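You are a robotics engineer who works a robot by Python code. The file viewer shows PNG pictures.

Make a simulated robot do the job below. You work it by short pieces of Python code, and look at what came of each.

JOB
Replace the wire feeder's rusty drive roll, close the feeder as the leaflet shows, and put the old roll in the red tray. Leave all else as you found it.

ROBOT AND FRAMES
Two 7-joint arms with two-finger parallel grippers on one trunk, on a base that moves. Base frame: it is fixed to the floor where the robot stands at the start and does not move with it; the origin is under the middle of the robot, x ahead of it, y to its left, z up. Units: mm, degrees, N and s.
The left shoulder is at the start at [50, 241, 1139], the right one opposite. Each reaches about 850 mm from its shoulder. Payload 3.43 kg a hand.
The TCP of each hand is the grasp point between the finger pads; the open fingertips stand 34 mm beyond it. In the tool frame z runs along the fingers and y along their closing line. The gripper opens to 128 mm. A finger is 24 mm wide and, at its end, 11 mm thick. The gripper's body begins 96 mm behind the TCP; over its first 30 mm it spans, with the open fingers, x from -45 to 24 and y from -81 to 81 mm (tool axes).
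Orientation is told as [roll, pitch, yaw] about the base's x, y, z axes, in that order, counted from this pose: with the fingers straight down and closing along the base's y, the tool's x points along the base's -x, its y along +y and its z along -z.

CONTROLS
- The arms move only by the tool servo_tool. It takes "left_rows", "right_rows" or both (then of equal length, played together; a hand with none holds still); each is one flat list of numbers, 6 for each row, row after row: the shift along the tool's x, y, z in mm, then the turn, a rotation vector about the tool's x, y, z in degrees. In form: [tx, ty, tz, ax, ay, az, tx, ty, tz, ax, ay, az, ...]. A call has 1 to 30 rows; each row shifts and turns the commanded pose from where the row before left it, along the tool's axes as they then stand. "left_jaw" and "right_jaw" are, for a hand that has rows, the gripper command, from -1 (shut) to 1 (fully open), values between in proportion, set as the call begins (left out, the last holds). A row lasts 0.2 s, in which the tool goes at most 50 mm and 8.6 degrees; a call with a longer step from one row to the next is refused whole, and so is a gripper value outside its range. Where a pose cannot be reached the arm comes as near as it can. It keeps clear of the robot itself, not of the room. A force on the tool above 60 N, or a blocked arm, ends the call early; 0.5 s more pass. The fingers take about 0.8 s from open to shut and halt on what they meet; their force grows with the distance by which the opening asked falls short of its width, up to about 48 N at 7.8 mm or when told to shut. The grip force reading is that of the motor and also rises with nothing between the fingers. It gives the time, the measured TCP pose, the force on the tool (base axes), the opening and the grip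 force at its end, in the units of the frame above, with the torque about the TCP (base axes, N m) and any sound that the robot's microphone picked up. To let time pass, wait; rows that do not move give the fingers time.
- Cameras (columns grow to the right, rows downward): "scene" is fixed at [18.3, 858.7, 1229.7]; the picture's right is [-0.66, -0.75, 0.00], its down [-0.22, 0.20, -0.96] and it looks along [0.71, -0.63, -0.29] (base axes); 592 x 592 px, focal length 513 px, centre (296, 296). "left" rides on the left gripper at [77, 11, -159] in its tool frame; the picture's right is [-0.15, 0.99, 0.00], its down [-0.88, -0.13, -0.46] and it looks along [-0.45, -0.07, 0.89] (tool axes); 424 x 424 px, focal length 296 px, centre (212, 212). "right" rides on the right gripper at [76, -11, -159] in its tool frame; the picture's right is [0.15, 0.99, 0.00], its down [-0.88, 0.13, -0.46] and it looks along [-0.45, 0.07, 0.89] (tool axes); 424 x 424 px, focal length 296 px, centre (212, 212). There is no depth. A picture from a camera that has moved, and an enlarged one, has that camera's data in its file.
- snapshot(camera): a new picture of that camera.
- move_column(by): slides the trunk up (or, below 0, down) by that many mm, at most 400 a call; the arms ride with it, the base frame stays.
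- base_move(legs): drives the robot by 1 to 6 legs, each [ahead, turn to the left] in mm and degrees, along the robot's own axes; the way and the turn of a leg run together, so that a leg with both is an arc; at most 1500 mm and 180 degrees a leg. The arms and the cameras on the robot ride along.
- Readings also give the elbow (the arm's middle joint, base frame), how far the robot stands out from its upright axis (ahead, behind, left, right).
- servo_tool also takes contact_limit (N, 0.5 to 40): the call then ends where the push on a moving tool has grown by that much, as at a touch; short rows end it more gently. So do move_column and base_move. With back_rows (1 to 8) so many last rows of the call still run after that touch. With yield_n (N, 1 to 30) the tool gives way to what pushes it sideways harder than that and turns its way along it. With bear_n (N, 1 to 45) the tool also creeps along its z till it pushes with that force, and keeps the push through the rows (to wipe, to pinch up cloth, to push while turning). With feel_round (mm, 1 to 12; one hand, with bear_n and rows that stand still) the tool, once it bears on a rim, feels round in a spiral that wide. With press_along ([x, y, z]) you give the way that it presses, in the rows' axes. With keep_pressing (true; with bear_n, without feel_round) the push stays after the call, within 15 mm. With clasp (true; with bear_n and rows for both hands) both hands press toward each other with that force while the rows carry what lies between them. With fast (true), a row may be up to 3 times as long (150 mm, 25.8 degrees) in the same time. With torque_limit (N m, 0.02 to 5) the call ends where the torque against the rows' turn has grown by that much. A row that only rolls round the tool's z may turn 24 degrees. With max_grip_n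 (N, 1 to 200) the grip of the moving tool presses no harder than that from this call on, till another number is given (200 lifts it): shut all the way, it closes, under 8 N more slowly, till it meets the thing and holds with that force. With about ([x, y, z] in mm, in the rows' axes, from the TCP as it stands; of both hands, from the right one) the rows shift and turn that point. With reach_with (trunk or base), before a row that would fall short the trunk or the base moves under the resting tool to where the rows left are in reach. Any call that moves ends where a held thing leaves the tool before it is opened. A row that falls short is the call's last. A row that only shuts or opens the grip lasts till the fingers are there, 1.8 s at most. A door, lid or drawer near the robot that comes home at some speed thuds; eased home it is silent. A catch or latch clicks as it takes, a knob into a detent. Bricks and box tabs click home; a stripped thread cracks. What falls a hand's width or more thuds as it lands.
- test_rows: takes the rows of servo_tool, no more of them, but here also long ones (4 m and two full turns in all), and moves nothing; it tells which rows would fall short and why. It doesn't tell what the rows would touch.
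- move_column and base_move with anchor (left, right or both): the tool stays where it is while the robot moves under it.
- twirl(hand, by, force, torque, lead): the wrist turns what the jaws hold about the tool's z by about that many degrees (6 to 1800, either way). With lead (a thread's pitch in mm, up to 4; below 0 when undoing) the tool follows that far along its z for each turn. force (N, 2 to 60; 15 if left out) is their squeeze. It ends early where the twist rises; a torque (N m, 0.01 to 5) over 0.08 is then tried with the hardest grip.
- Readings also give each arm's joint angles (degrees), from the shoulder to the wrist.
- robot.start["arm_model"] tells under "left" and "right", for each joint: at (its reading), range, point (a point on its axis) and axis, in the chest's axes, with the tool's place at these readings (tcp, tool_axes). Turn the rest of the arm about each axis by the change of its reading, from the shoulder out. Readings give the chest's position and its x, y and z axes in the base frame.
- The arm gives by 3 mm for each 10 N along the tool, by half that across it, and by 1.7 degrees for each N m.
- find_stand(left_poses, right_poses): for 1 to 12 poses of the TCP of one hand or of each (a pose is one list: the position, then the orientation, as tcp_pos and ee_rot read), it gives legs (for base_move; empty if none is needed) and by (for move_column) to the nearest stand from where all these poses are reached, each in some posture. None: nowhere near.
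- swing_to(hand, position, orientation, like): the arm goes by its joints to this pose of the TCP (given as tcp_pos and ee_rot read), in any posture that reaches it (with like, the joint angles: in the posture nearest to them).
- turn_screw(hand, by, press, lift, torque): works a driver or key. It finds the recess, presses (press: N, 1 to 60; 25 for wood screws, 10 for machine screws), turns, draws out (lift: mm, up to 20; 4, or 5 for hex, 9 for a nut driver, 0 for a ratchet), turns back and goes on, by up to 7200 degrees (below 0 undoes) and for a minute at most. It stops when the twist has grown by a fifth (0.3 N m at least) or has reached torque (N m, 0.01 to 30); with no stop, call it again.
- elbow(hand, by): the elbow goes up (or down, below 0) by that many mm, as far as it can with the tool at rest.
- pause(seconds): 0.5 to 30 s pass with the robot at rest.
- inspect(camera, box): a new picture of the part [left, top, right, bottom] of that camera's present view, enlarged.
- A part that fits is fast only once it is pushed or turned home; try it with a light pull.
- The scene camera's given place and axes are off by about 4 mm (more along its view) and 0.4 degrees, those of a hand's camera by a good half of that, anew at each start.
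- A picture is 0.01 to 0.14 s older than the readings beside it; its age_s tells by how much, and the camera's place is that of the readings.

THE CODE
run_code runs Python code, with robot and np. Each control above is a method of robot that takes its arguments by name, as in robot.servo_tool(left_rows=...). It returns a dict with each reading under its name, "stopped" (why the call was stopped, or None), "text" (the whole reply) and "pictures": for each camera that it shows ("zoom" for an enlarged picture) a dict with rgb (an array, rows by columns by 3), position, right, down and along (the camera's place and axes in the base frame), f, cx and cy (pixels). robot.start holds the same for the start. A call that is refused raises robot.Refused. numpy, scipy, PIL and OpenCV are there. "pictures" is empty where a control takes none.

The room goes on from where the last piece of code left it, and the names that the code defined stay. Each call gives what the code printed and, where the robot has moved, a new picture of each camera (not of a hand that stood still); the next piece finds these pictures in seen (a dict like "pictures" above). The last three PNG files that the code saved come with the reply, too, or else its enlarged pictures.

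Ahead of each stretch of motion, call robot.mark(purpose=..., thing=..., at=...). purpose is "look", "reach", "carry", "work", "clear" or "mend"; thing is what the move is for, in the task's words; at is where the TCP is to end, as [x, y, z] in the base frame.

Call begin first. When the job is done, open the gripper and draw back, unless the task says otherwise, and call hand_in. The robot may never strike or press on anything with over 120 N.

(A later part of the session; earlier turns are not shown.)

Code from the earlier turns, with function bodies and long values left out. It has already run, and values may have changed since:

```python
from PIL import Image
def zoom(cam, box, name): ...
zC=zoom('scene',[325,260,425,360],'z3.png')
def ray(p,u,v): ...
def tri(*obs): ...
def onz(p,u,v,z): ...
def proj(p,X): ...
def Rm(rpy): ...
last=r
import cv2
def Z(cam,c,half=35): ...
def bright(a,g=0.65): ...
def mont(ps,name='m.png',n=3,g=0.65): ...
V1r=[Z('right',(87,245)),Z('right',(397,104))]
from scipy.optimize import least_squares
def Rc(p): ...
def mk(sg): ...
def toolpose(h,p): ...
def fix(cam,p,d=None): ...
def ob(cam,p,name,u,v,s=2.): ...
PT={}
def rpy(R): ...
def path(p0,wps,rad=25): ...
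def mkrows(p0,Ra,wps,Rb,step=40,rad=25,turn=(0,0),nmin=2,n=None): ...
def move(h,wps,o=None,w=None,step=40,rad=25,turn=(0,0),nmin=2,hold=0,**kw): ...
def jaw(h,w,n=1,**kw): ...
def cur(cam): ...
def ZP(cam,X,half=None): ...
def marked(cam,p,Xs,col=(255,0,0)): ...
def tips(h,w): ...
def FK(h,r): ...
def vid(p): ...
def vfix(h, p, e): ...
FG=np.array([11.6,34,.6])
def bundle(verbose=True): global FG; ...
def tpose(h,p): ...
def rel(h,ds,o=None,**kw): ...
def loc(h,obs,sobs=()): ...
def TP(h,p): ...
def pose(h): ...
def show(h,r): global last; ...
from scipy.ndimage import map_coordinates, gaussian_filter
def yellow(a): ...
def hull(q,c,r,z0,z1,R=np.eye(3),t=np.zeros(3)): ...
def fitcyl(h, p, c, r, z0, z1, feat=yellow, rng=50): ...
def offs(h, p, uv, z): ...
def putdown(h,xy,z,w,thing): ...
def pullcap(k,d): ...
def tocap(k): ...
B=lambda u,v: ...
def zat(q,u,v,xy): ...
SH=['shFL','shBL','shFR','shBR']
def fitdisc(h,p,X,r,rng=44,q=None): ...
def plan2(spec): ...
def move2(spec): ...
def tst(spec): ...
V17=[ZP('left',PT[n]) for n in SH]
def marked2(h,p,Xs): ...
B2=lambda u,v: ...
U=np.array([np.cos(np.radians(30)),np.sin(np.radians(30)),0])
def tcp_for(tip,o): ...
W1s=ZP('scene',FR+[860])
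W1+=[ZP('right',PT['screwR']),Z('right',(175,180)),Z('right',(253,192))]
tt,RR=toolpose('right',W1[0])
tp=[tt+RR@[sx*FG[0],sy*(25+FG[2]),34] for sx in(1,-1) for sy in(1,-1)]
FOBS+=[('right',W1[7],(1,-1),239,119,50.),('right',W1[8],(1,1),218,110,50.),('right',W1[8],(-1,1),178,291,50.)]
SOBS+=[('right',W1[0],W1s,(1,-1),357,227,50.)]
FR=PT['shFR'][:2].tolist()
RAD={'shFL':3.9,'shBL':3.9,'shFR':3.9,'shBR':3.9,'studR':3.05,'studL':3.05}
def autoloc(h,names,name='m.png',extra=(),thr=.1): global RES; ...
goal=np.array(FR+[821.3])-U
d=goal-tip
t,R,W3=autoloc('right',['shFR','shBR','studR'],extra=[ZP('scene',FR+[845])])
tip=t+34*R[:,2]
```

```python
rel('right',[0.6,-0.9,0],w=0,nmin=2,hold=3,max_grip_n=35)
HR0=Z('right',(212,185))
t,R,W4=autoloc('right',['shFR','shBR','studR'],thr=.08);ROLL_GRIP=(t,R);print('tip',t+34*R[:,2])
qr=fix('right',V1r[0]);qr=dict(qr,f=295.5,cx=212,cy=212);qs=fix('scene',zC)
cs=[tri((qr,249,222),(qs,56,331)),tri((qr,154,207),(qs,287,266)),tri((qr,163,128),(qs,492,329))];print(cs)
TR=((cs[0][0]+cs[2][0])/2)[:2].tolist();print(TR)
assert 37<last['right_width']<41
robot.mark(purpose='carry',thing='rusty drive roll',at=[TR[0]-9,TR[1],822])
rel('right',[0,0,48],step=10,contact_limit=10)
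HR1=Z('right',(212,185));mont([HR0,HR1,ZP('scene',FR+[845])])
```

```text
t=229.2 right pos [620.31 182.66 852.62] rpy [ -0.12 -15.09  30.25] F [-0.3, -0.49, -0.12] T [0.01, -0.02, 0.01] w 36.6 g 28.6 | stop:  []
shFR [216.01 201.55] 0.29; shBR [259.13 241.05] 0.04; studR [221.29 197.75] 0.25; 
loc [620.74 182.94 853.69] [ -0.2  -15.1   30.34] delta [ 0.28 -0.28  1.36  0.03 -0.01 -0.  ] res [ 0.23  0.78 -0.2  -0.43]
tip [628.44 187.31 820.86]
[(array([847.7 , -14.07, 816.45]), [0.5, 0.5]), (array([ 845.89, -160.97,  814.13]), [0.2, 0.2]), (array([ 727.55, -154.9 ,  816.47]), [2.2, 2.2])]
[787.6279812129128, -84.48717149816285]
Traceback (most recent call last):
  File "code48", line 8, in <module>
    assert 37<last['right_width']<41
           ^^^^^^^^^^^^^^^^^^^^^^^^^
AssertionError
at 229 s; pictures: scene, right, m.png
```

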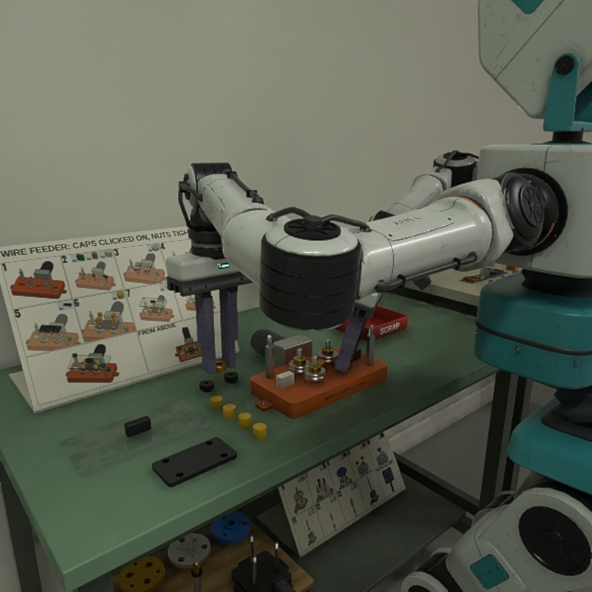

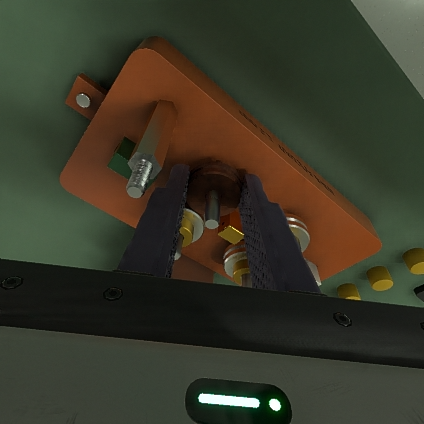

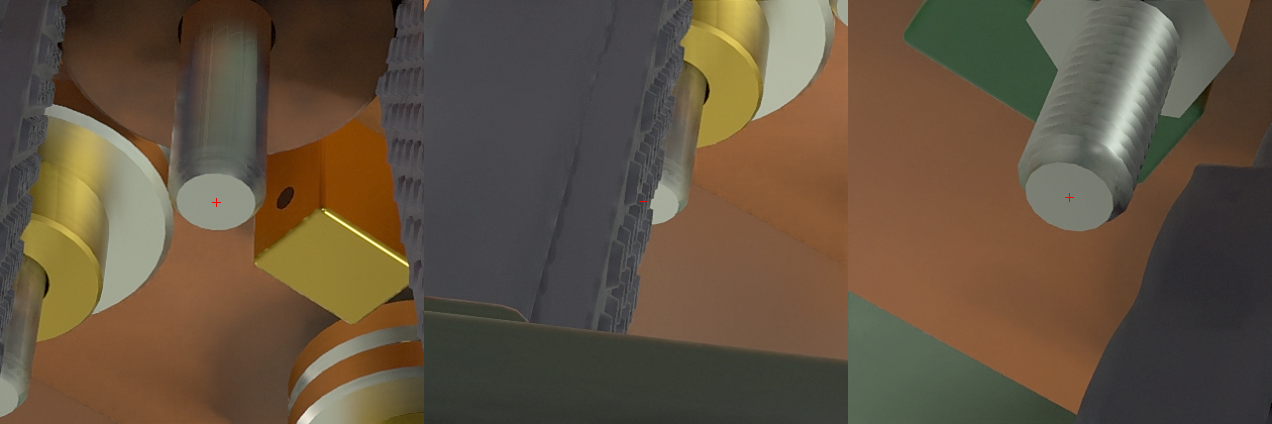

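```python
robot.mark(purpose='carry',thing='rusty drive roll',at=[TR[0]-9,TR[1],822])
rel('right',[0,0,48],step=10,contact_limit=10)
HR1=Z('right',(212,185));mont([HR0,HR1,ZP('scene',FR+[845])])
```

```text
t=231.6 right pos [619.62 183.33 901.29] rpy [ -0.06 -15.03  30.26] F [0.3, 0.0, -1.3] T [-0.02, 0.0, 0.01] w 36.6 g 28.8 | stop:  []
at 232 s; pictures: scene, right, m.png
```

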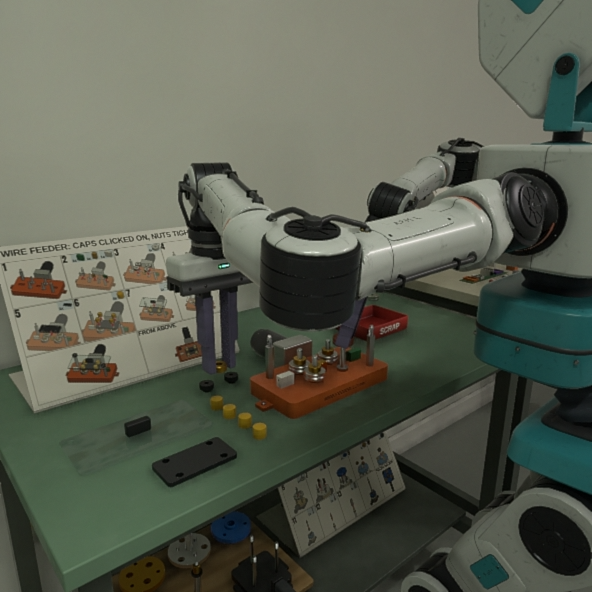

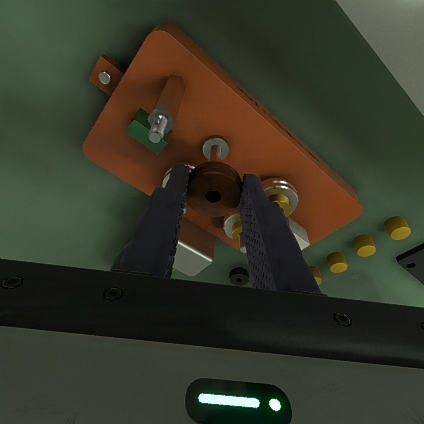

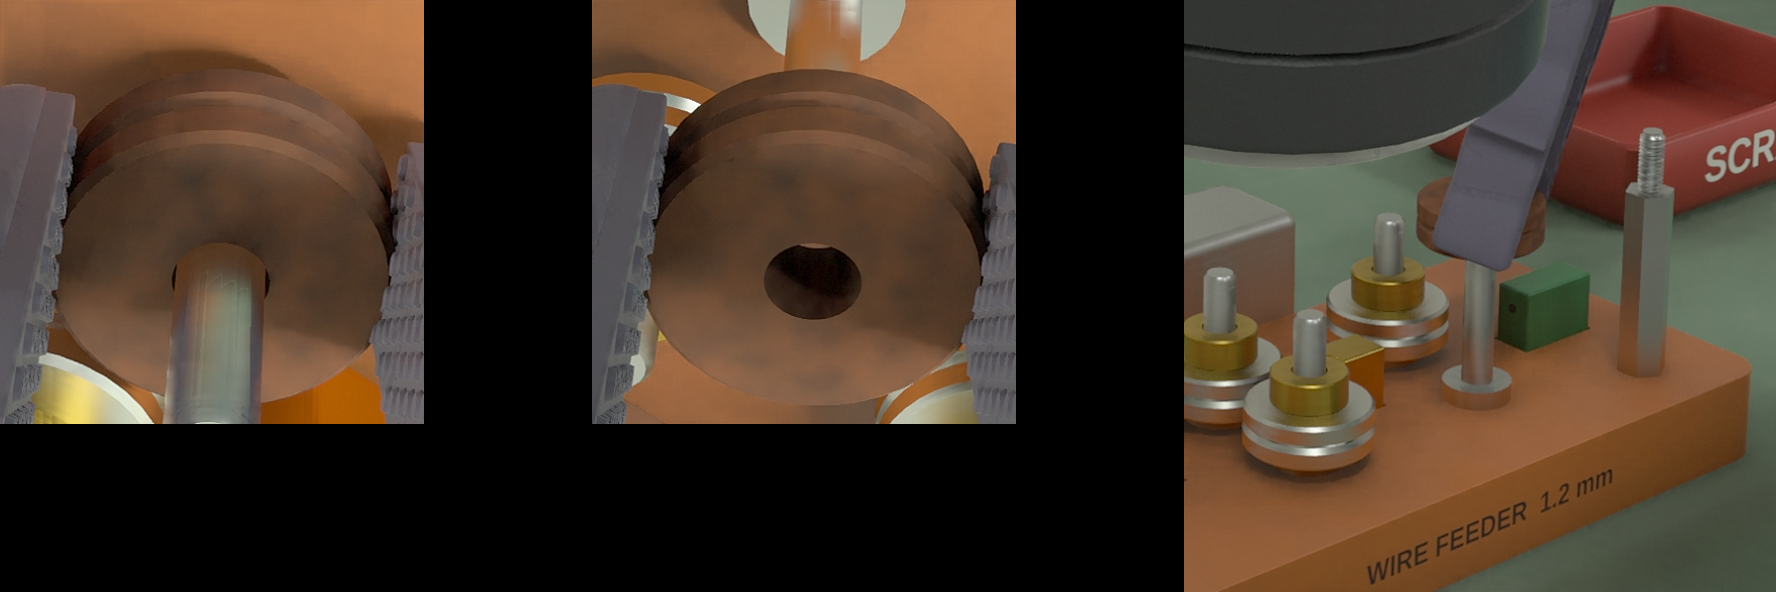

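```python
t,R=pose('right');T2=[TR[0]-9,TR[1]]
move('right',[[t[0]+2,t[1],955],[720,40,950],T2+[900],T2+[830]],[0,-15,5],rad=30,turn=(10,20))
putdown('right',T2,819,56,'rusty drive roll')
ON=[0,-15,0];hv=tcp_for([PT['new'][0]-1,PT['new'][1],815],ON)
robot.mark(purpose='reach',thing='new drive roll',at=tcp_for([948,-278.6,785.5],ON).round(1).tolist())
move('right',[T2+[895],[hv[0],hv[1],895],hv],ON,rad=30)
W5=ZP('right',PT['new']);W5s=ZP('scene',PT['new'])
mont([marked('right',W5,[PT['new']]),marked('scene',W5s,[PT['new']]+tips('right',57))])
print(last['right_joint angles'])
```

```text
t=234.8 right pos [779.91 -86.16 829.21] rpy [ -0.19 -14.77   4.66] F [0.0, -0.2, -1.4] T [-0.02, 0.03, 0.03] w 36.6 g 28.7 | stop:  []
t=236.6 right pos [778.01 -83.58 821.26] rpy [ -0.16 -14.88   4.63] F [-0.7, -0.6, 0.4] T [0.0, -0.02, -0.03] w 36.6 g 29.3 | stop: stopped in row 7 (right hand): the force on the tool changed by as much as was asked; the commanded pose now l []
t=237.2 right pos [777.94 -83.5  821.25] rpy [ -0.15 -14.92   4.63] F [-0.21, 0.0, 0.1] T [0.01, -0.02, -0.03] w 55.5 g 0.1 | stop:  []
t=240.0 right pos [ 940.54 -277.66  847.53] rpy [  0.13 -15.14   0.3 ] F [0.3, -0.5, -0.1] T [0.0, 0.01, 0.0] w 55.5 g 0.1 | stop:  []
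[88.5, 33.4, -101.0, 59.8, -92.2, 65.6, -151.7]
at 240 s; pictures: scene, right, m.png
```

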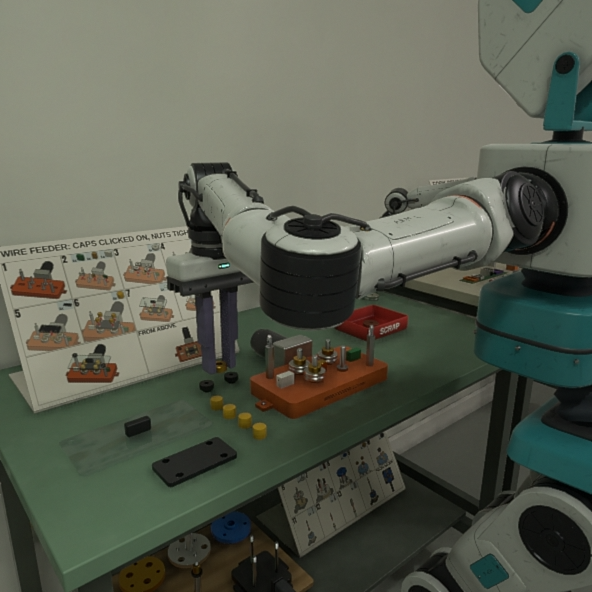

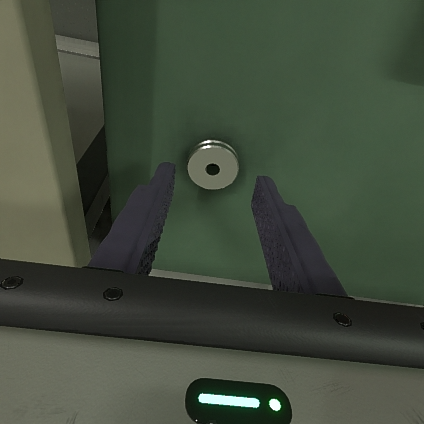

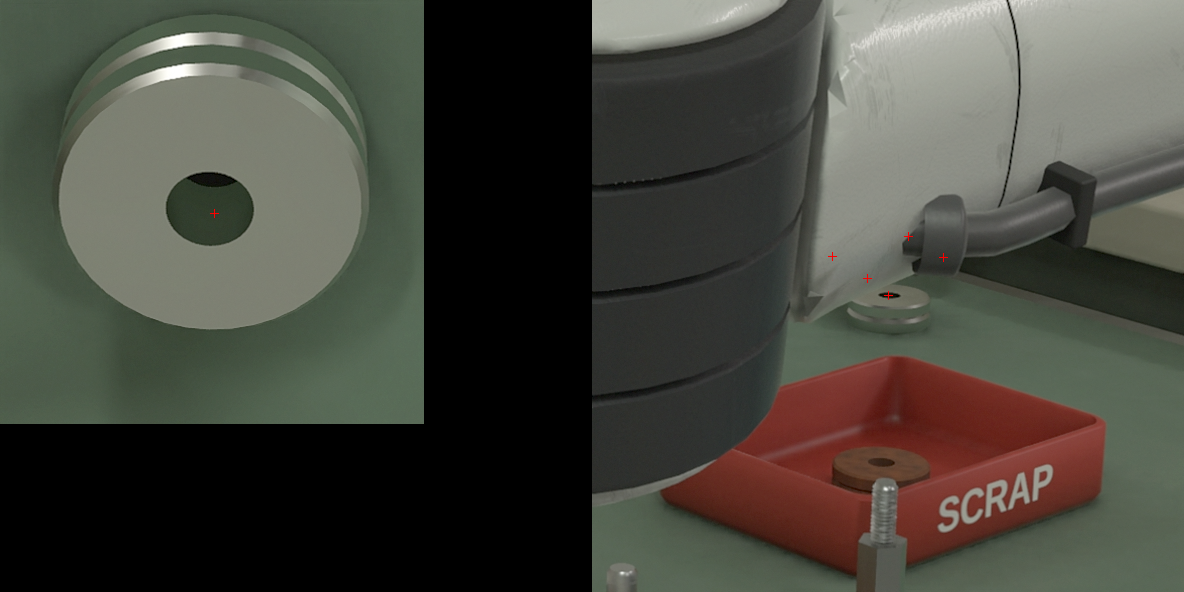

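```python
def edgepts(p,q,c,r,sign=0,rng=12,angs=None,Y=None):
    Y=gaussian_filter(np.log(p['rgb'].astype(float).mean(2)+8),.8) if Y is None else Y;out=[]
    for a in (np.linspace(0,2*np.pi,72,endpoint=False) if angs is None else angs):
        e=np.array([np.cos(a),np.sin(a),0]);P=proj(q,c+r*e);n=proj(q,c+(r+.5)*e)-P;n/=np.linalg.norm(n)
        s=np.arange(-rng,rng+.01,.25);xy=P-.5+s[:,None]*n
        if xy.min()<1 or xy.max()>p['rgb'].shape[0]-2: continue
        g=np.gradient(map_coordinates(Y,[xy[:,1],xy[:,0]],order=3));g=np.abs(g) if sign==0 else g*sign
        out.append(P+s[np.argmax(g)]*n)
    return np.array(out)
def fitcirc(q,E,c,r,free='z'):
    def res(x):
        z=x[2] if free=='z' else c[2];rr=x[2] if free=='r' else r
        return [np.linalg.norm(onz(q,u,v,z)[:2]-x[:2])-rr for u,v in E]
    s=least_squares(res,[c[0],c[1],c[2] if free=='z' else r],loss='cauchy',f_scale=.08);return s.x,np.median(np.abs(s.fun))
q=TP('right',HR0);print('rusty top face',onz(q,222,144,831),onz(q,225,404,831),'hole',onz(q,221,282,831),np.linalg.norm(onz(q,222,144,831)-onz(q,225,404,831)))
q=TP('left',V17[0]);c=np.r_[PT['shFL'][:2],831.];E=edgepts(V17[0],q,c,19,rng=3);print('FL roll',fitcirc(q,E,c,19,'r'))
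q=fix('right',W5);c=onz(q,210,209,795);E=edgepts(W5,q,c,19,rng=5);x,m=fitcirc(q,E,c,19);print(x,m,fitcirc(q,E,c,19,'r'))
t,R=toolpose('right',W5);print('cam pose',t,'avg',pose('right')[0])
ref=ROLL_GRIP[0]+34*ROLL_GRIP[1][:,2]
print('to go',x+[-1,0,-9.3]-(t+34*R[:,2]))
```

```text
rusty top face [615.25 176.54 831.  ] [644.49 200.17 831.  ] hole [630.05 188.12 831.  ] 37.59103612845695
FL roll (array([631.62, 259.48,  18.91]), np.float64(0.02419314617640289))
[ 950.04 -279.16  793.03] 0.014288767980177752 (array([ 948.72, -279.28,   18.8 ]), np.float64(0.014138997866618652))
cam pose [ 939.73 -277.31  847.48] avg [ 940.54 -277.66  847.53]
to go [  0.47  -1.99 -30.92]
at 240 s; pictures: none, as the robot has not moved
```

```python
rel('right',[[-0.7,-2.05,-14],[-0.7,-2.05,-29.4]],w=52,step=10,contact_limit=3)
def newroll():
    p=Z('right',(212,185));t,R=toolpose('right',p);q=fix('right',p)
    c=t+34*R[:,2]+[1,0,9.3];uv,s=fitdisc('right',p,c,5.5);c=onz(q,*uv,c[2]);E=edgepts(p,q,c,18.85,rng=5);x,m=fitcirc(q,E,c,18.85)
    print('hole px',uv,'roll top centre - tip',x-(t+34*R[:,2]),'in tool',R.T@(x-t),m);return p,R.T@(x-t),R
p,xt,R=newroll()
assert abs(xt[1])<2.5 and 23<xt[2]<27.5
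jaw('right',0,max_grip_n=35)
HNW,xt,RN=newroll();RNa=pose('right')[1]
mont([p,HNW,HR1])
```

```text
t=241.7 right pos [ 938.42 -279.33  818.42] rpy [  0.1  -15.17   0.38] F [-0.9, -0.4, 0.2] T [0.0, 0.01, -0.01] w 51.6 g 0.1 | stop:  []
hole px [219.9  289.39] roll top centre - tip [3.03 0.04 9.8 ] in tool [-5.5   0.02 25.34] 0.02037854880815182
t=242.6 right pos [ 938.73 -280.18  817.01] rpy [  0.09 -15.13   0.43] F [0.13, 0.15, 0.06] T [0.02, -0.03, 0.0] w 36.3 g 28.7 | stop:  []
hole px [220.62 287.96] roll top centre - tip [ 2.95 -0.15  9.66] in tool [-5.38 -0.16 25.45] 0.03069434400162585
at 243 s; pictures: scene, right, m.png
```

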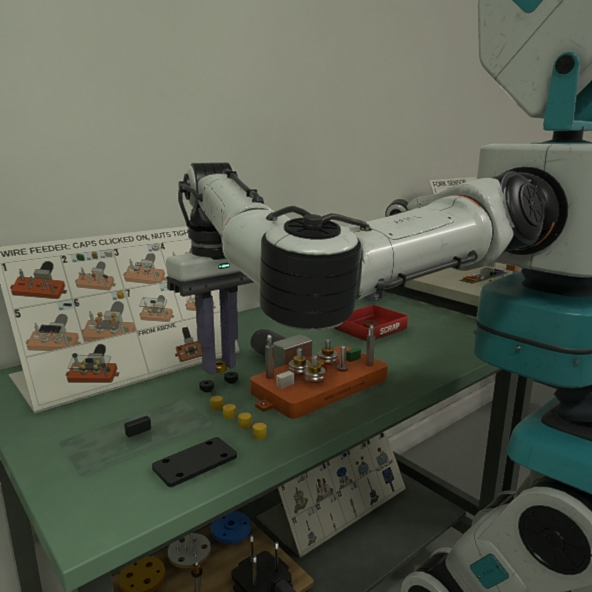

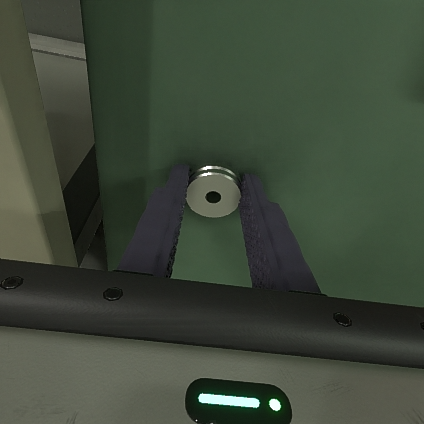

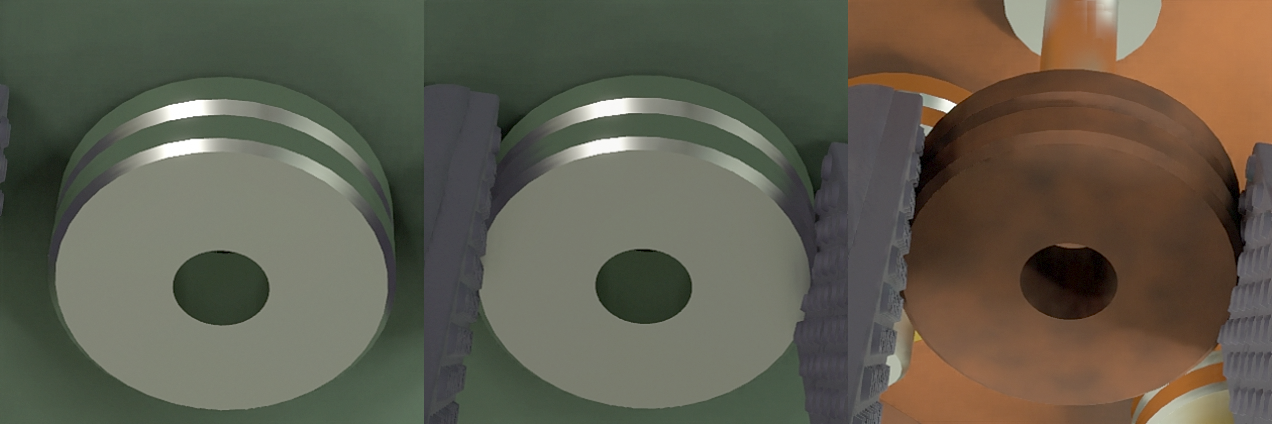

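```python
OI=[0.09,-15.13,30];XT=np.array([-5.35,-0.1,25.3])
hv=np.array(FR+[882])-Rm(OI)@XT;fin=np.array(FR+[831])-Rm(OI)@XT
t,R=pose('right')
wps=[[t[0],t[1],900],[720,40,952],[hv[0]+3,hv[1],955],hv]
print(tst({'right':dict(wps=wps,o=OI)}))
robot.mark(purpose='carry',thing='new drive roll',at=fin.round(1).tolist())
move('right',wps,OI,rad=30,turn=(20,40))
RAD['screwR']=3.9;RAD['screwL']=3.9
t,R,W6=autoloc('right',['studR'],extra=[ZP('right',PT['screwR']),Z('right',(212,185)),ZP('right',FR+[817]),ZP('right',PT['shBL'])],thr=.05)
W6s=ZP('scene',FR+[855]);mont([marked('scene',W6s,[t+R@XT,t+R@XT-[0,0,14]])],'m2.png')
print('roll top',t+R@XT,'shaft',PT['shFR'])
```

```text
every row is in reach
t=247.8 right pos [621.22 183.68 905.56] rpy [ -0.02 -15.2   29.94] F [-0.5, -0.3, -1.3] T [-0.01, 0.01, 0.01] w 36.3 g 29.0 | stop:  []
studR [221.37 217.34] 0.27; 
loc [621.09 183.35 905.91] [ -0.02 -15.18  30.  ] delta [-0.1  -0.9  -0.17 -0.   -0.    0.  ] res [-0.09 -0.08]
roll top [631.36 189.15 882.9 ] shaft [629.71 187.89 858.57]
at 248 s; pictures: scene, right, m.png, m2.png
```

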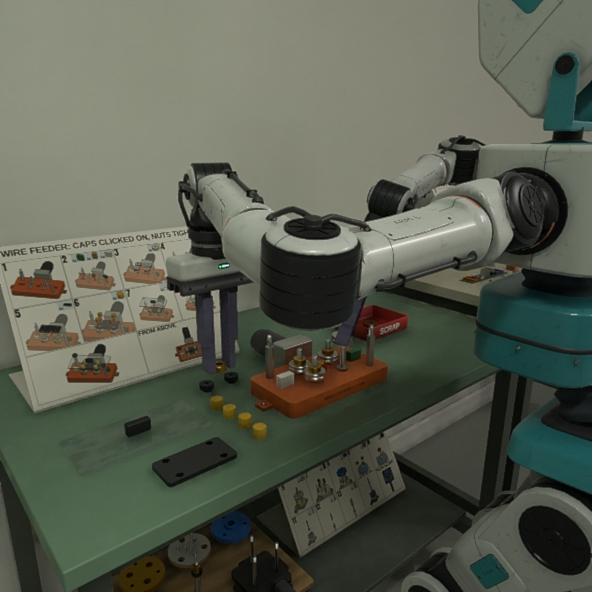

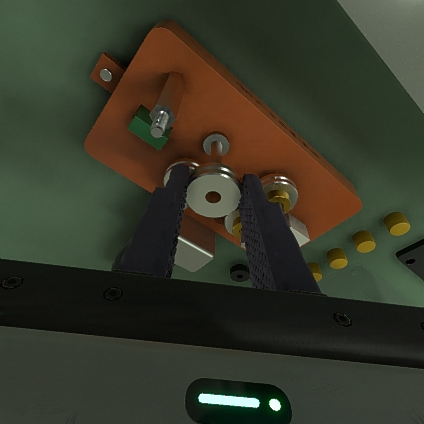

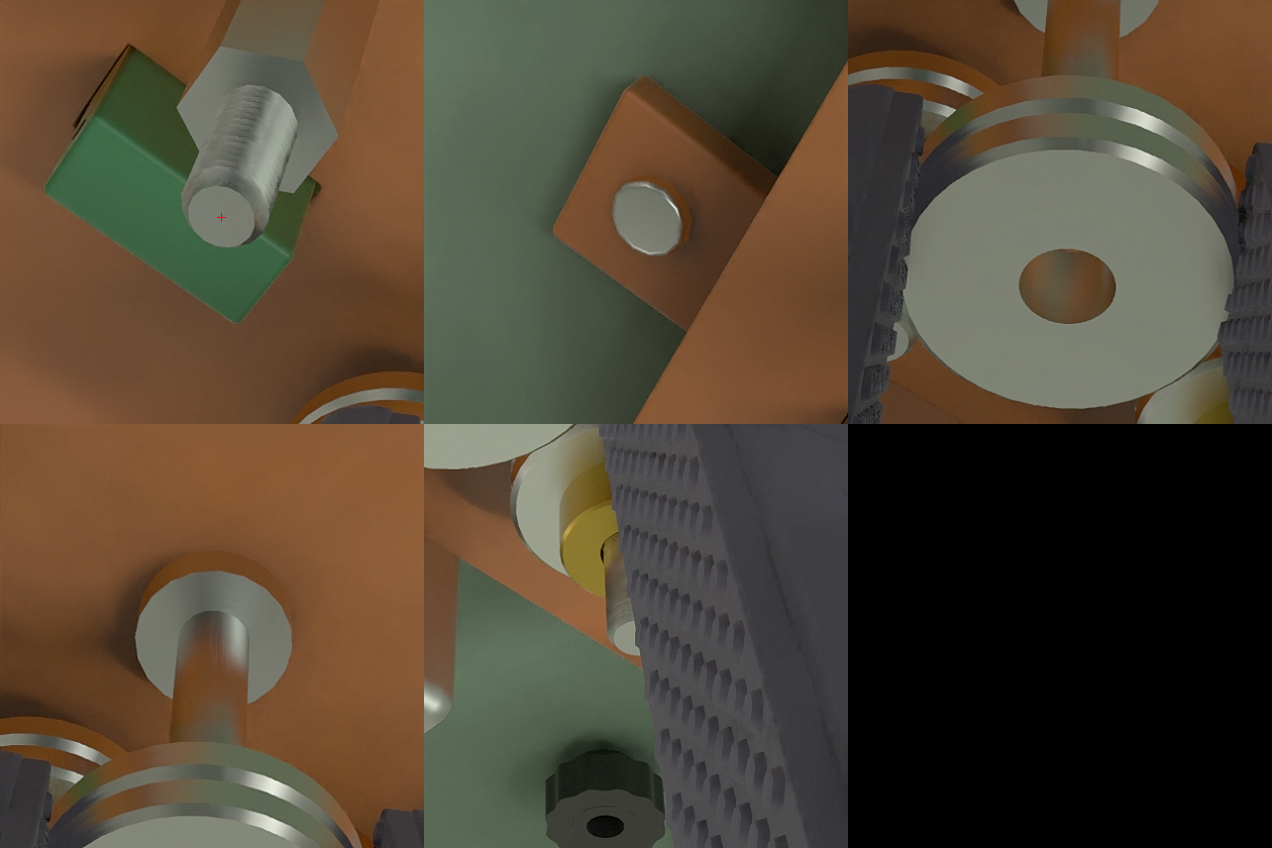

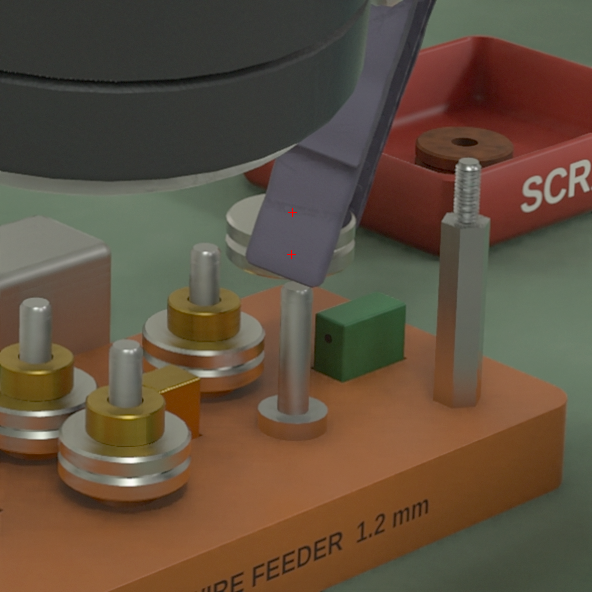

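```python
def rollcheck():
    ps=[ZP('right',PT['studR']),ZP('right',FR+[817]),ZP('right',PT['screwR'])]
    uv,s=fitdisc('right',ps[0],PT['studR'],3.05)
    q=fix('right',ps[1]);c=np.array(FR+[817.])
    uv2,s2=fitdisc('right',ps[1],c,11,rng=24);c=onz(q,*uv2,817)
    E=edgepts(ps[1],q,c,11,rng=6,angs=np.radians(np.arange(70,351,5)));x,m=fitcirc(q,E,c,11,'r');print('stud',uv,s,'collar',x,m)
    t,R=loc('right',[(ps[0],'studR',*uv),(ps[1],np.array(FR+[817.]),*proj(q,[x[0],x[1],817]))])
    X=t+R@XT;print('roll top',X,'to go',PT['shFR'][:2]-X[:2],'screw px',proj(TP('right',ps[2]),PT['screwR']))
    return X
X=rollcheck()
qs=fix('scene',W6s);print(proj(qs,X-[0,0,4]),proj(qs,FR+[X[2]-4]),proj(qs,PT['shFR']-[0,0,8]))
big=cv2.resize(bright(W6s['rgb'][180:330,210:370],.55),None,fx=6,fy=6,interpolation=cv2.INTER_CUBIC)
for z in (1.2,12.8):
    for a in np.linspace(0,2*np.pi,60): 
        u,v=proj(qs,X+[20*np.cos(a),20*np.sin(a),-z]);cv2.circle(big,(int((u-210)*6),int((v-180)*6)),2,(255,0,0),-1)
Image.fromarray(big).save('m.png')
```

```text
stud [221.39 217.34] 0.2658526069033231 collar [629.86 188.71  10.94] 0.037291893557089395
loc [620.99 183.34 906.12] [ -0.01 -15.2   29.99] delta [-0.2  -0.91  0.04  0.02 -0.    0.  ] res [-0.21 -0.27  0.2   0.3 ]
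roll top [631.26 189.15 883.11] to go [-1.55 -1.26] screw px [220.45 217.77]
[292.74 223.87] [299.18 224.29] [296.1 309.4]
at 248 s; pictures: m.png
```

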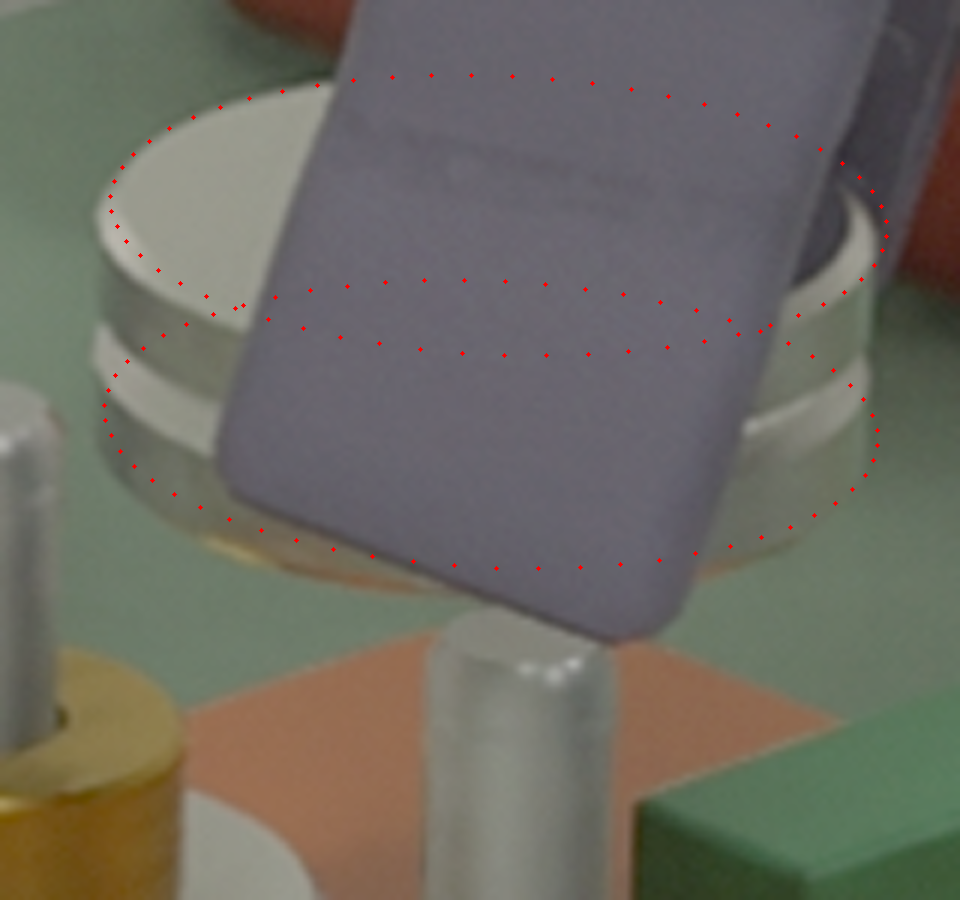

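```python
rel('right',[-2.1,-1.55,-7],step=5)
X=rollcheck()
def rollpic(X):
    p=ZP('scene',FR+[855]);qs=fix('scene',p)
    big=cv2.resize(bright(p['rgb'][190:340,210:370],.55),None,fx=6,fy=6,interpolation=cv2.INTER_CUBIC)
    for z in (1.2,12.8):
        for a in np.linspace(0,2*np.pi,60): 
            u,v=proj(qs,np.array(FR+[X[2]])+[20*np.cos(a),20*np.sin(a),-z]);cv2.circle(big,(int((u-210)*6),int((v-190)*6)),2,(255,0,0),-1)
    Image.fromarray(big).save('m.png')
rollpic(X-[0,0,.7])
```

```text
t=248.5 right pos [619.61 182.12 898.25] rpy [ -0.07 -15.18  29.92] F [0.0, -0.7, -2.0] T [-0.01, 0.05, -0.03] w 36.3 g 28.7 | stop:  []
stud [217.98 205.76] 0.2686192488501154 collar [628.63 187.87  10.9 ] 0.032982153088932264
loc [620.01 181.68 899.43] [  0.   -15.15  29.95] delta [ 0.64 -0.34  0.6   0.03 -0.03 -0.01] res [-0.16 -0.49  0.1   0.89]
roll top [630.27 187.47 876.4 ] to go [-0.56  0.42] screw px [219.33 207.47]
at 249 s; pictures: scene, right, m.png
```

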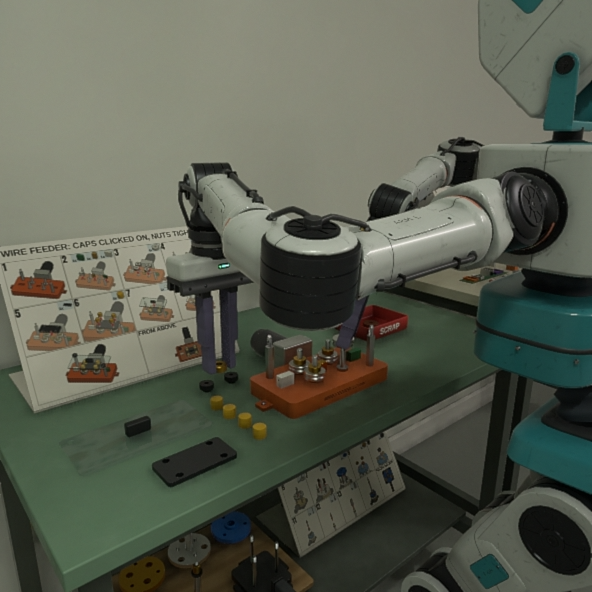

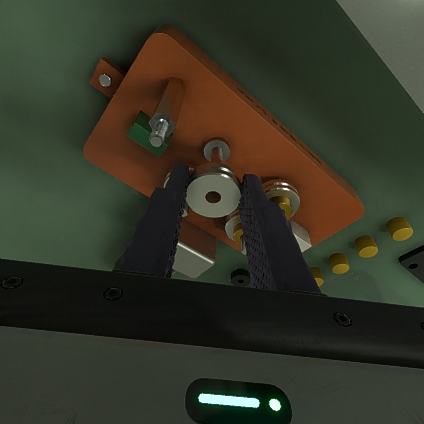

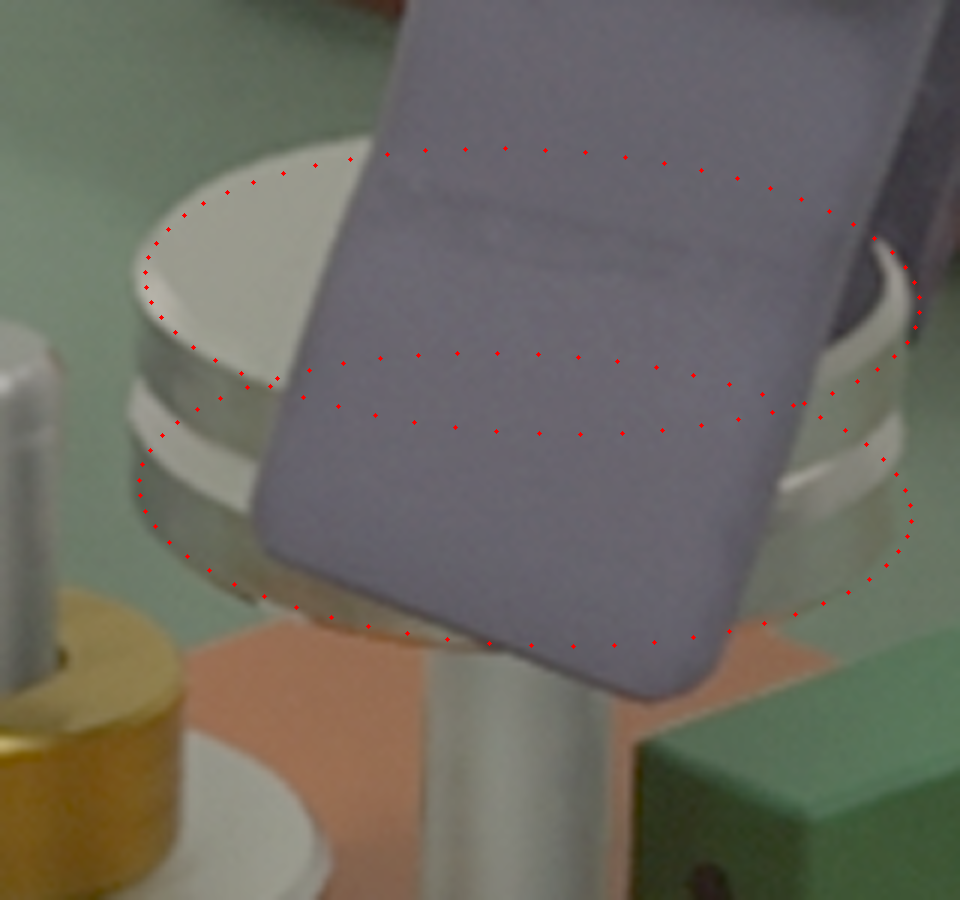

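```python
rel('right',[[-0.7,0.25,-3],[-0.7,0.25,-48]],step=4,rad=2,contact_limit=5)
t,R,W7=autoloc('right',['shFR','studR'],extra=[Z('right',(212,185))],thr=.08);print('roll top',t+R@XT)
mont([ZP('scene',FR+[845])],'m2.png')
```

```text
t=252.5 right pos [619.52 182.9  853.53] rpy [ -0.02 -15.25  29.94] F [-0.1, -0.4, -0.9] T [0.02, 0.0, 0.03] w 36.3 g 29.1 | stop: stopped in row 16 (right hand): the force on the tool changed by as much as was asked; the commanded pose now  []
shFR [229.07 205.95] 0.29; studR [238.62 210.53] 0.25; 
loc [619.65 182.11 854.51] [  0.01 -15.25  30.01] delta [ 0.68 -1.56  0.92  0.02  0.    0.01] res [ 0.19  0.27 -0.32 -0.15]
roll top [629.93 187.93 831.5 ]
at 253 s; pictures: scene, right, m.png, m2.png
```

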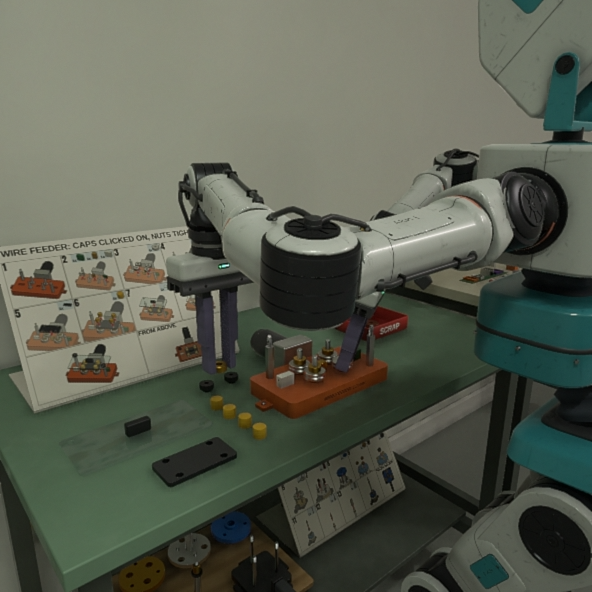

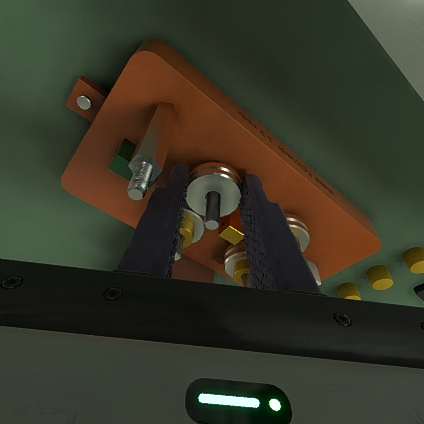

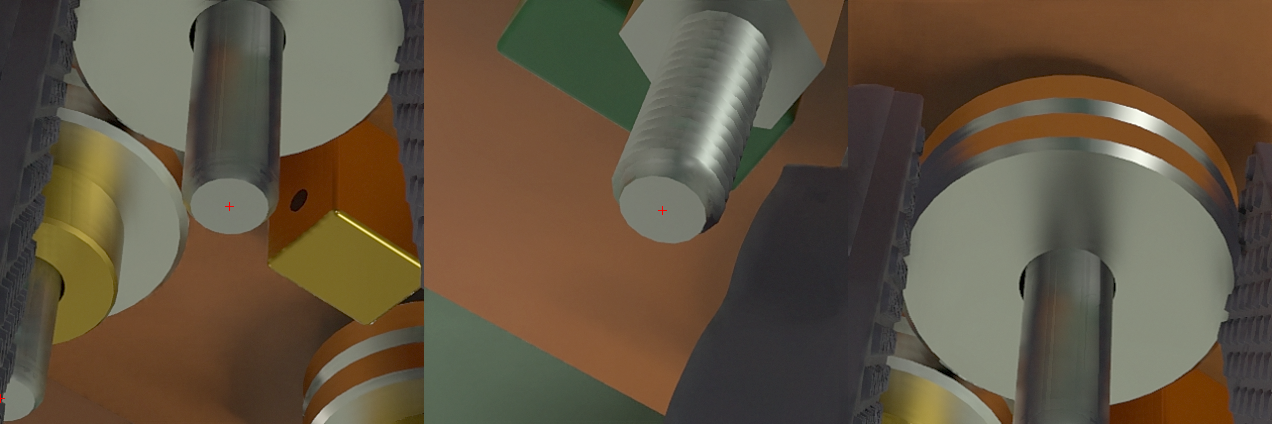

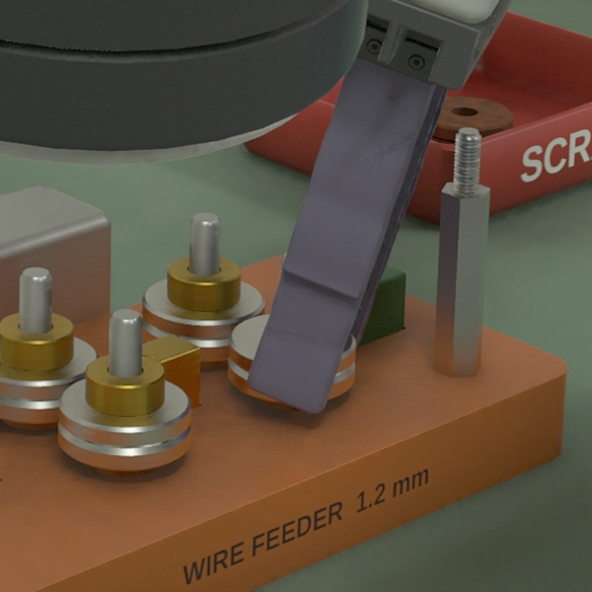

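```python
def intool(h,p,u,v,z):
    t,R=toolpose(h,p);o,d=ray(fix(h,p),u,v);o=R.T@(o-t);d=R.T@d;return o+d*(z-o[2])/d[2]
robot.mark(purpose='clear',thing='new drive roll',at=[700,-150,1050])
jaw('right',47)
rel('right',[0,0,100],step=28)
HS2=Z('left',(208,192));t,R=toolpose('left',HS2)
uv,s=fitdisc('left',HS2,t+R@[0,0,27],5.5,rng=20);XS=intool('left',HS2,220.5,214,27);print(uv,s,XS)
OS=[-0.2,-0.05,-1.2]
hv=np.array(FR+[879])-Rm(OS)@XS
t,R=pose('right')
spec={'left':dict(wps=[[hv[0],hv[1]+25,938],hv],o=OS,rad=20),
      'right':dict(wps=[[650,90,1010],[700,-170,1050]],o=[0,0,0],w=128)}
tr=robot.test_rows(**plan2(spec))['text'];print(tr)
assert 'every row is in reach' in tr
robot.mark(purpose='carry',thing='spacer',at=FR+[868])
move2(spec)
t,R,V19=autoloc('left',['shFL','shBL','shBR','studR'],extra=[HS2,Z('left',(208,192))]);X=t+R@XS;print('spacer top',X,'to go',PT['shFR'][:2]-X[:2])
mont([marked('scene',ZP('scene',FR+[855]),[X])],'m2.png')
```

```text
t=253.3 right pos [619.58 182.94 853.52] rpy [ -0.02 -15.25  29.94] F [-0.31, -0.21, 0.12] T [0.02, 0.01, 0.05] w 46.5 g 0.1 | stop:  []
t=254.7 right pos [619.32 182.19 952.72] rpy [ -0.01 -15.21  29.95] F [0.3, 0.1, 0.4] T [0.03, 0.05, 0.0] w 46.5 g 0.0 | stop:  []
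[220.28 215.02] 0.02056049575581026 [-0.46 -0.04 27.  ]
every row is in reach
t=257.8 left pos [628.95 186.89 906.07] rpy [-0.33 -0.07 -1.36] F [0.1, -0.1, -0.2] T [0.01, 0.01, 0.0] w 23.0 g 28.3 | stop:  []
t=257.8 right pos [ 698.33 -171.8  1049.41] rpy [ 0.07  0.21 -0.05] F [0.0, 0.5, -0.4] T [0.0, 0.01, -0.02] w 127.4 g 0.1 | stop:  []
shFL [215.24 204.34] 0.24; shBL [215.33 207.06] 0.29; shBR [212.02 207.18] 0.29; studR [214.36 205.54] 0.13; 
loc [629.   186.77 907.13] [-0.33 -0.08 -1.52] delta [ 0.3  -0.41  0.51  0.02 -0.04 -0.06] res [-0.05  0.26 -0.3   0.38  0.46  0.64 -0.14 -0.93]
spacer top [629.5  186.56 880.13] to go [0.21 1.32]
at 258 s; pictures: scene, right, left, m.png, m2.png
```

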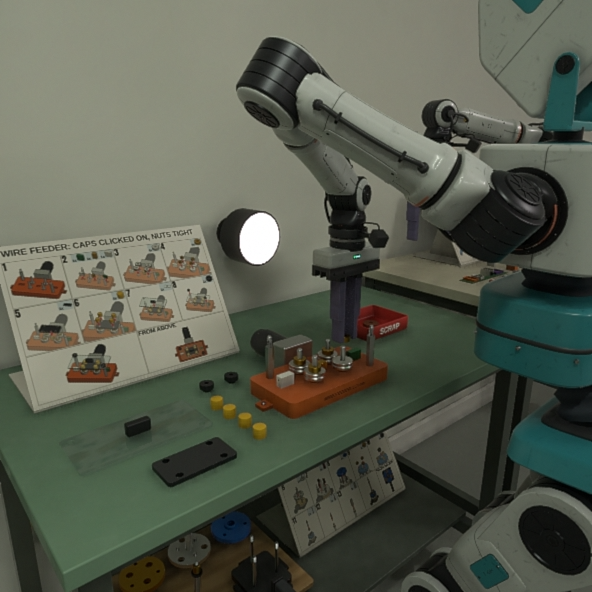

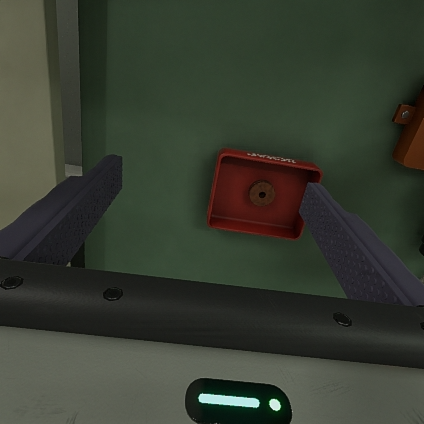

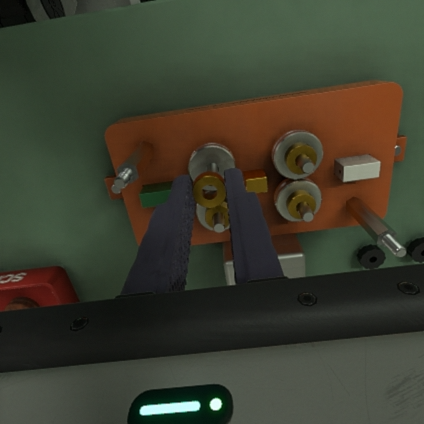

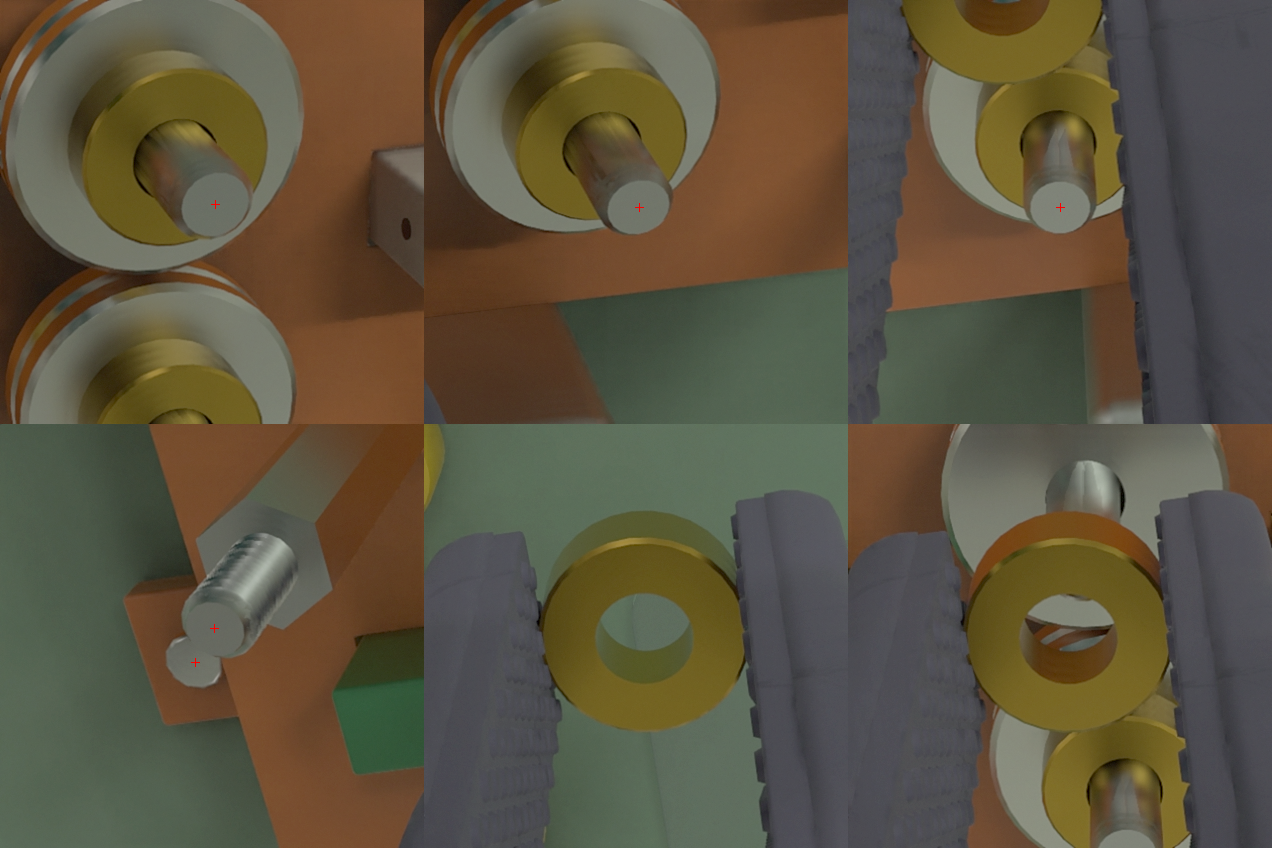

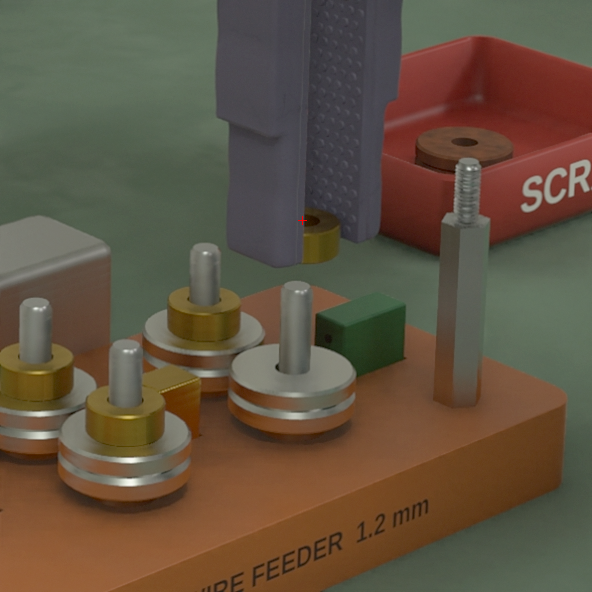

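```python
d=PT['shFR'][:2]-X[:2]
rel('left',[d[0],d[1],-9],step=6)
t,R,V20=autoloc('left',['shFL','shBL','shBR','studR']);X=t+R@XS;d=PT['shFR'][:2]-X[:2];print('spacer top',X,'to go',d)
assert RES<3 and np.linalg.norm(d)<1.6
rel('left',[[d[0],d[1],-2],[d[0],d[1],841-X[2]-3.5]],step=4,rad=1.5,contact_limit=4)
t,R,V21=autoloc('left',['shFR','shFL','shBR','studR'],extra=[Z('left',(208,192))]);X=t+R@XS;print('spacer top',X)
mont([marked('scene',ZP('scene',FR+[845]),[X])],'m2.png')
```

```text
t=258.5 left pos [629.63 188.55 897.58] rpy [-0.29 -0.13 -1.38] F [1.0, -1.3, -0.8] T [-0.01, -0.01, 0.01] w 23.0 g 28.1 | stop:  []
shFL [203.07 209.5 ] 0.23; shBL [201.91 208.45] 0.29; shBR [206.13 209.69] 0.29; studR [208.9  212.28] 0.14; 
loc [629.33 188.39 898.45] [-0.26 -0.19 -1.47] delta [-0.24  0.71  1.06  0.01 -0.02 -0.01] res [ 0.18  0.17  0.2  -0.14 -0.1   0.42 -0.13 -0.34]
spacer top [629.88 188.22 871.45] to go [-0.17 -0.33]
t=261.4 left pos [628.67 189.57 866.78] rpy [-0.27 -0.12 -1.37] F [0.2, 0.4, 0.7] T [0.02, 0.02, 0.02] w 23.0 g 27.6 | stop: stopped in row 12 (left hand): the force on the tool changed by as much as was asked; the commanded pose now l []
shFR [231.27 211.63] 0.24; shFL [234.49 212.3 ] 0.25; shBR [231.   213.91] 0.29; studR [235.59 212.09] 0.22; 
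loc [629.02 188.6  867.55] [-0.26 -0.23 -1.45] delta [-0.38 -2.04 -0.2   0.   -0.01 -0.01] res [ 0.09  0.51 -0.26 -0.04  0.1  -0.11 -0.2  -0.32]
spacer top [629.59 188.43 840.55]
at 261 s; pictures: scene, left, m.png, m2.png
```

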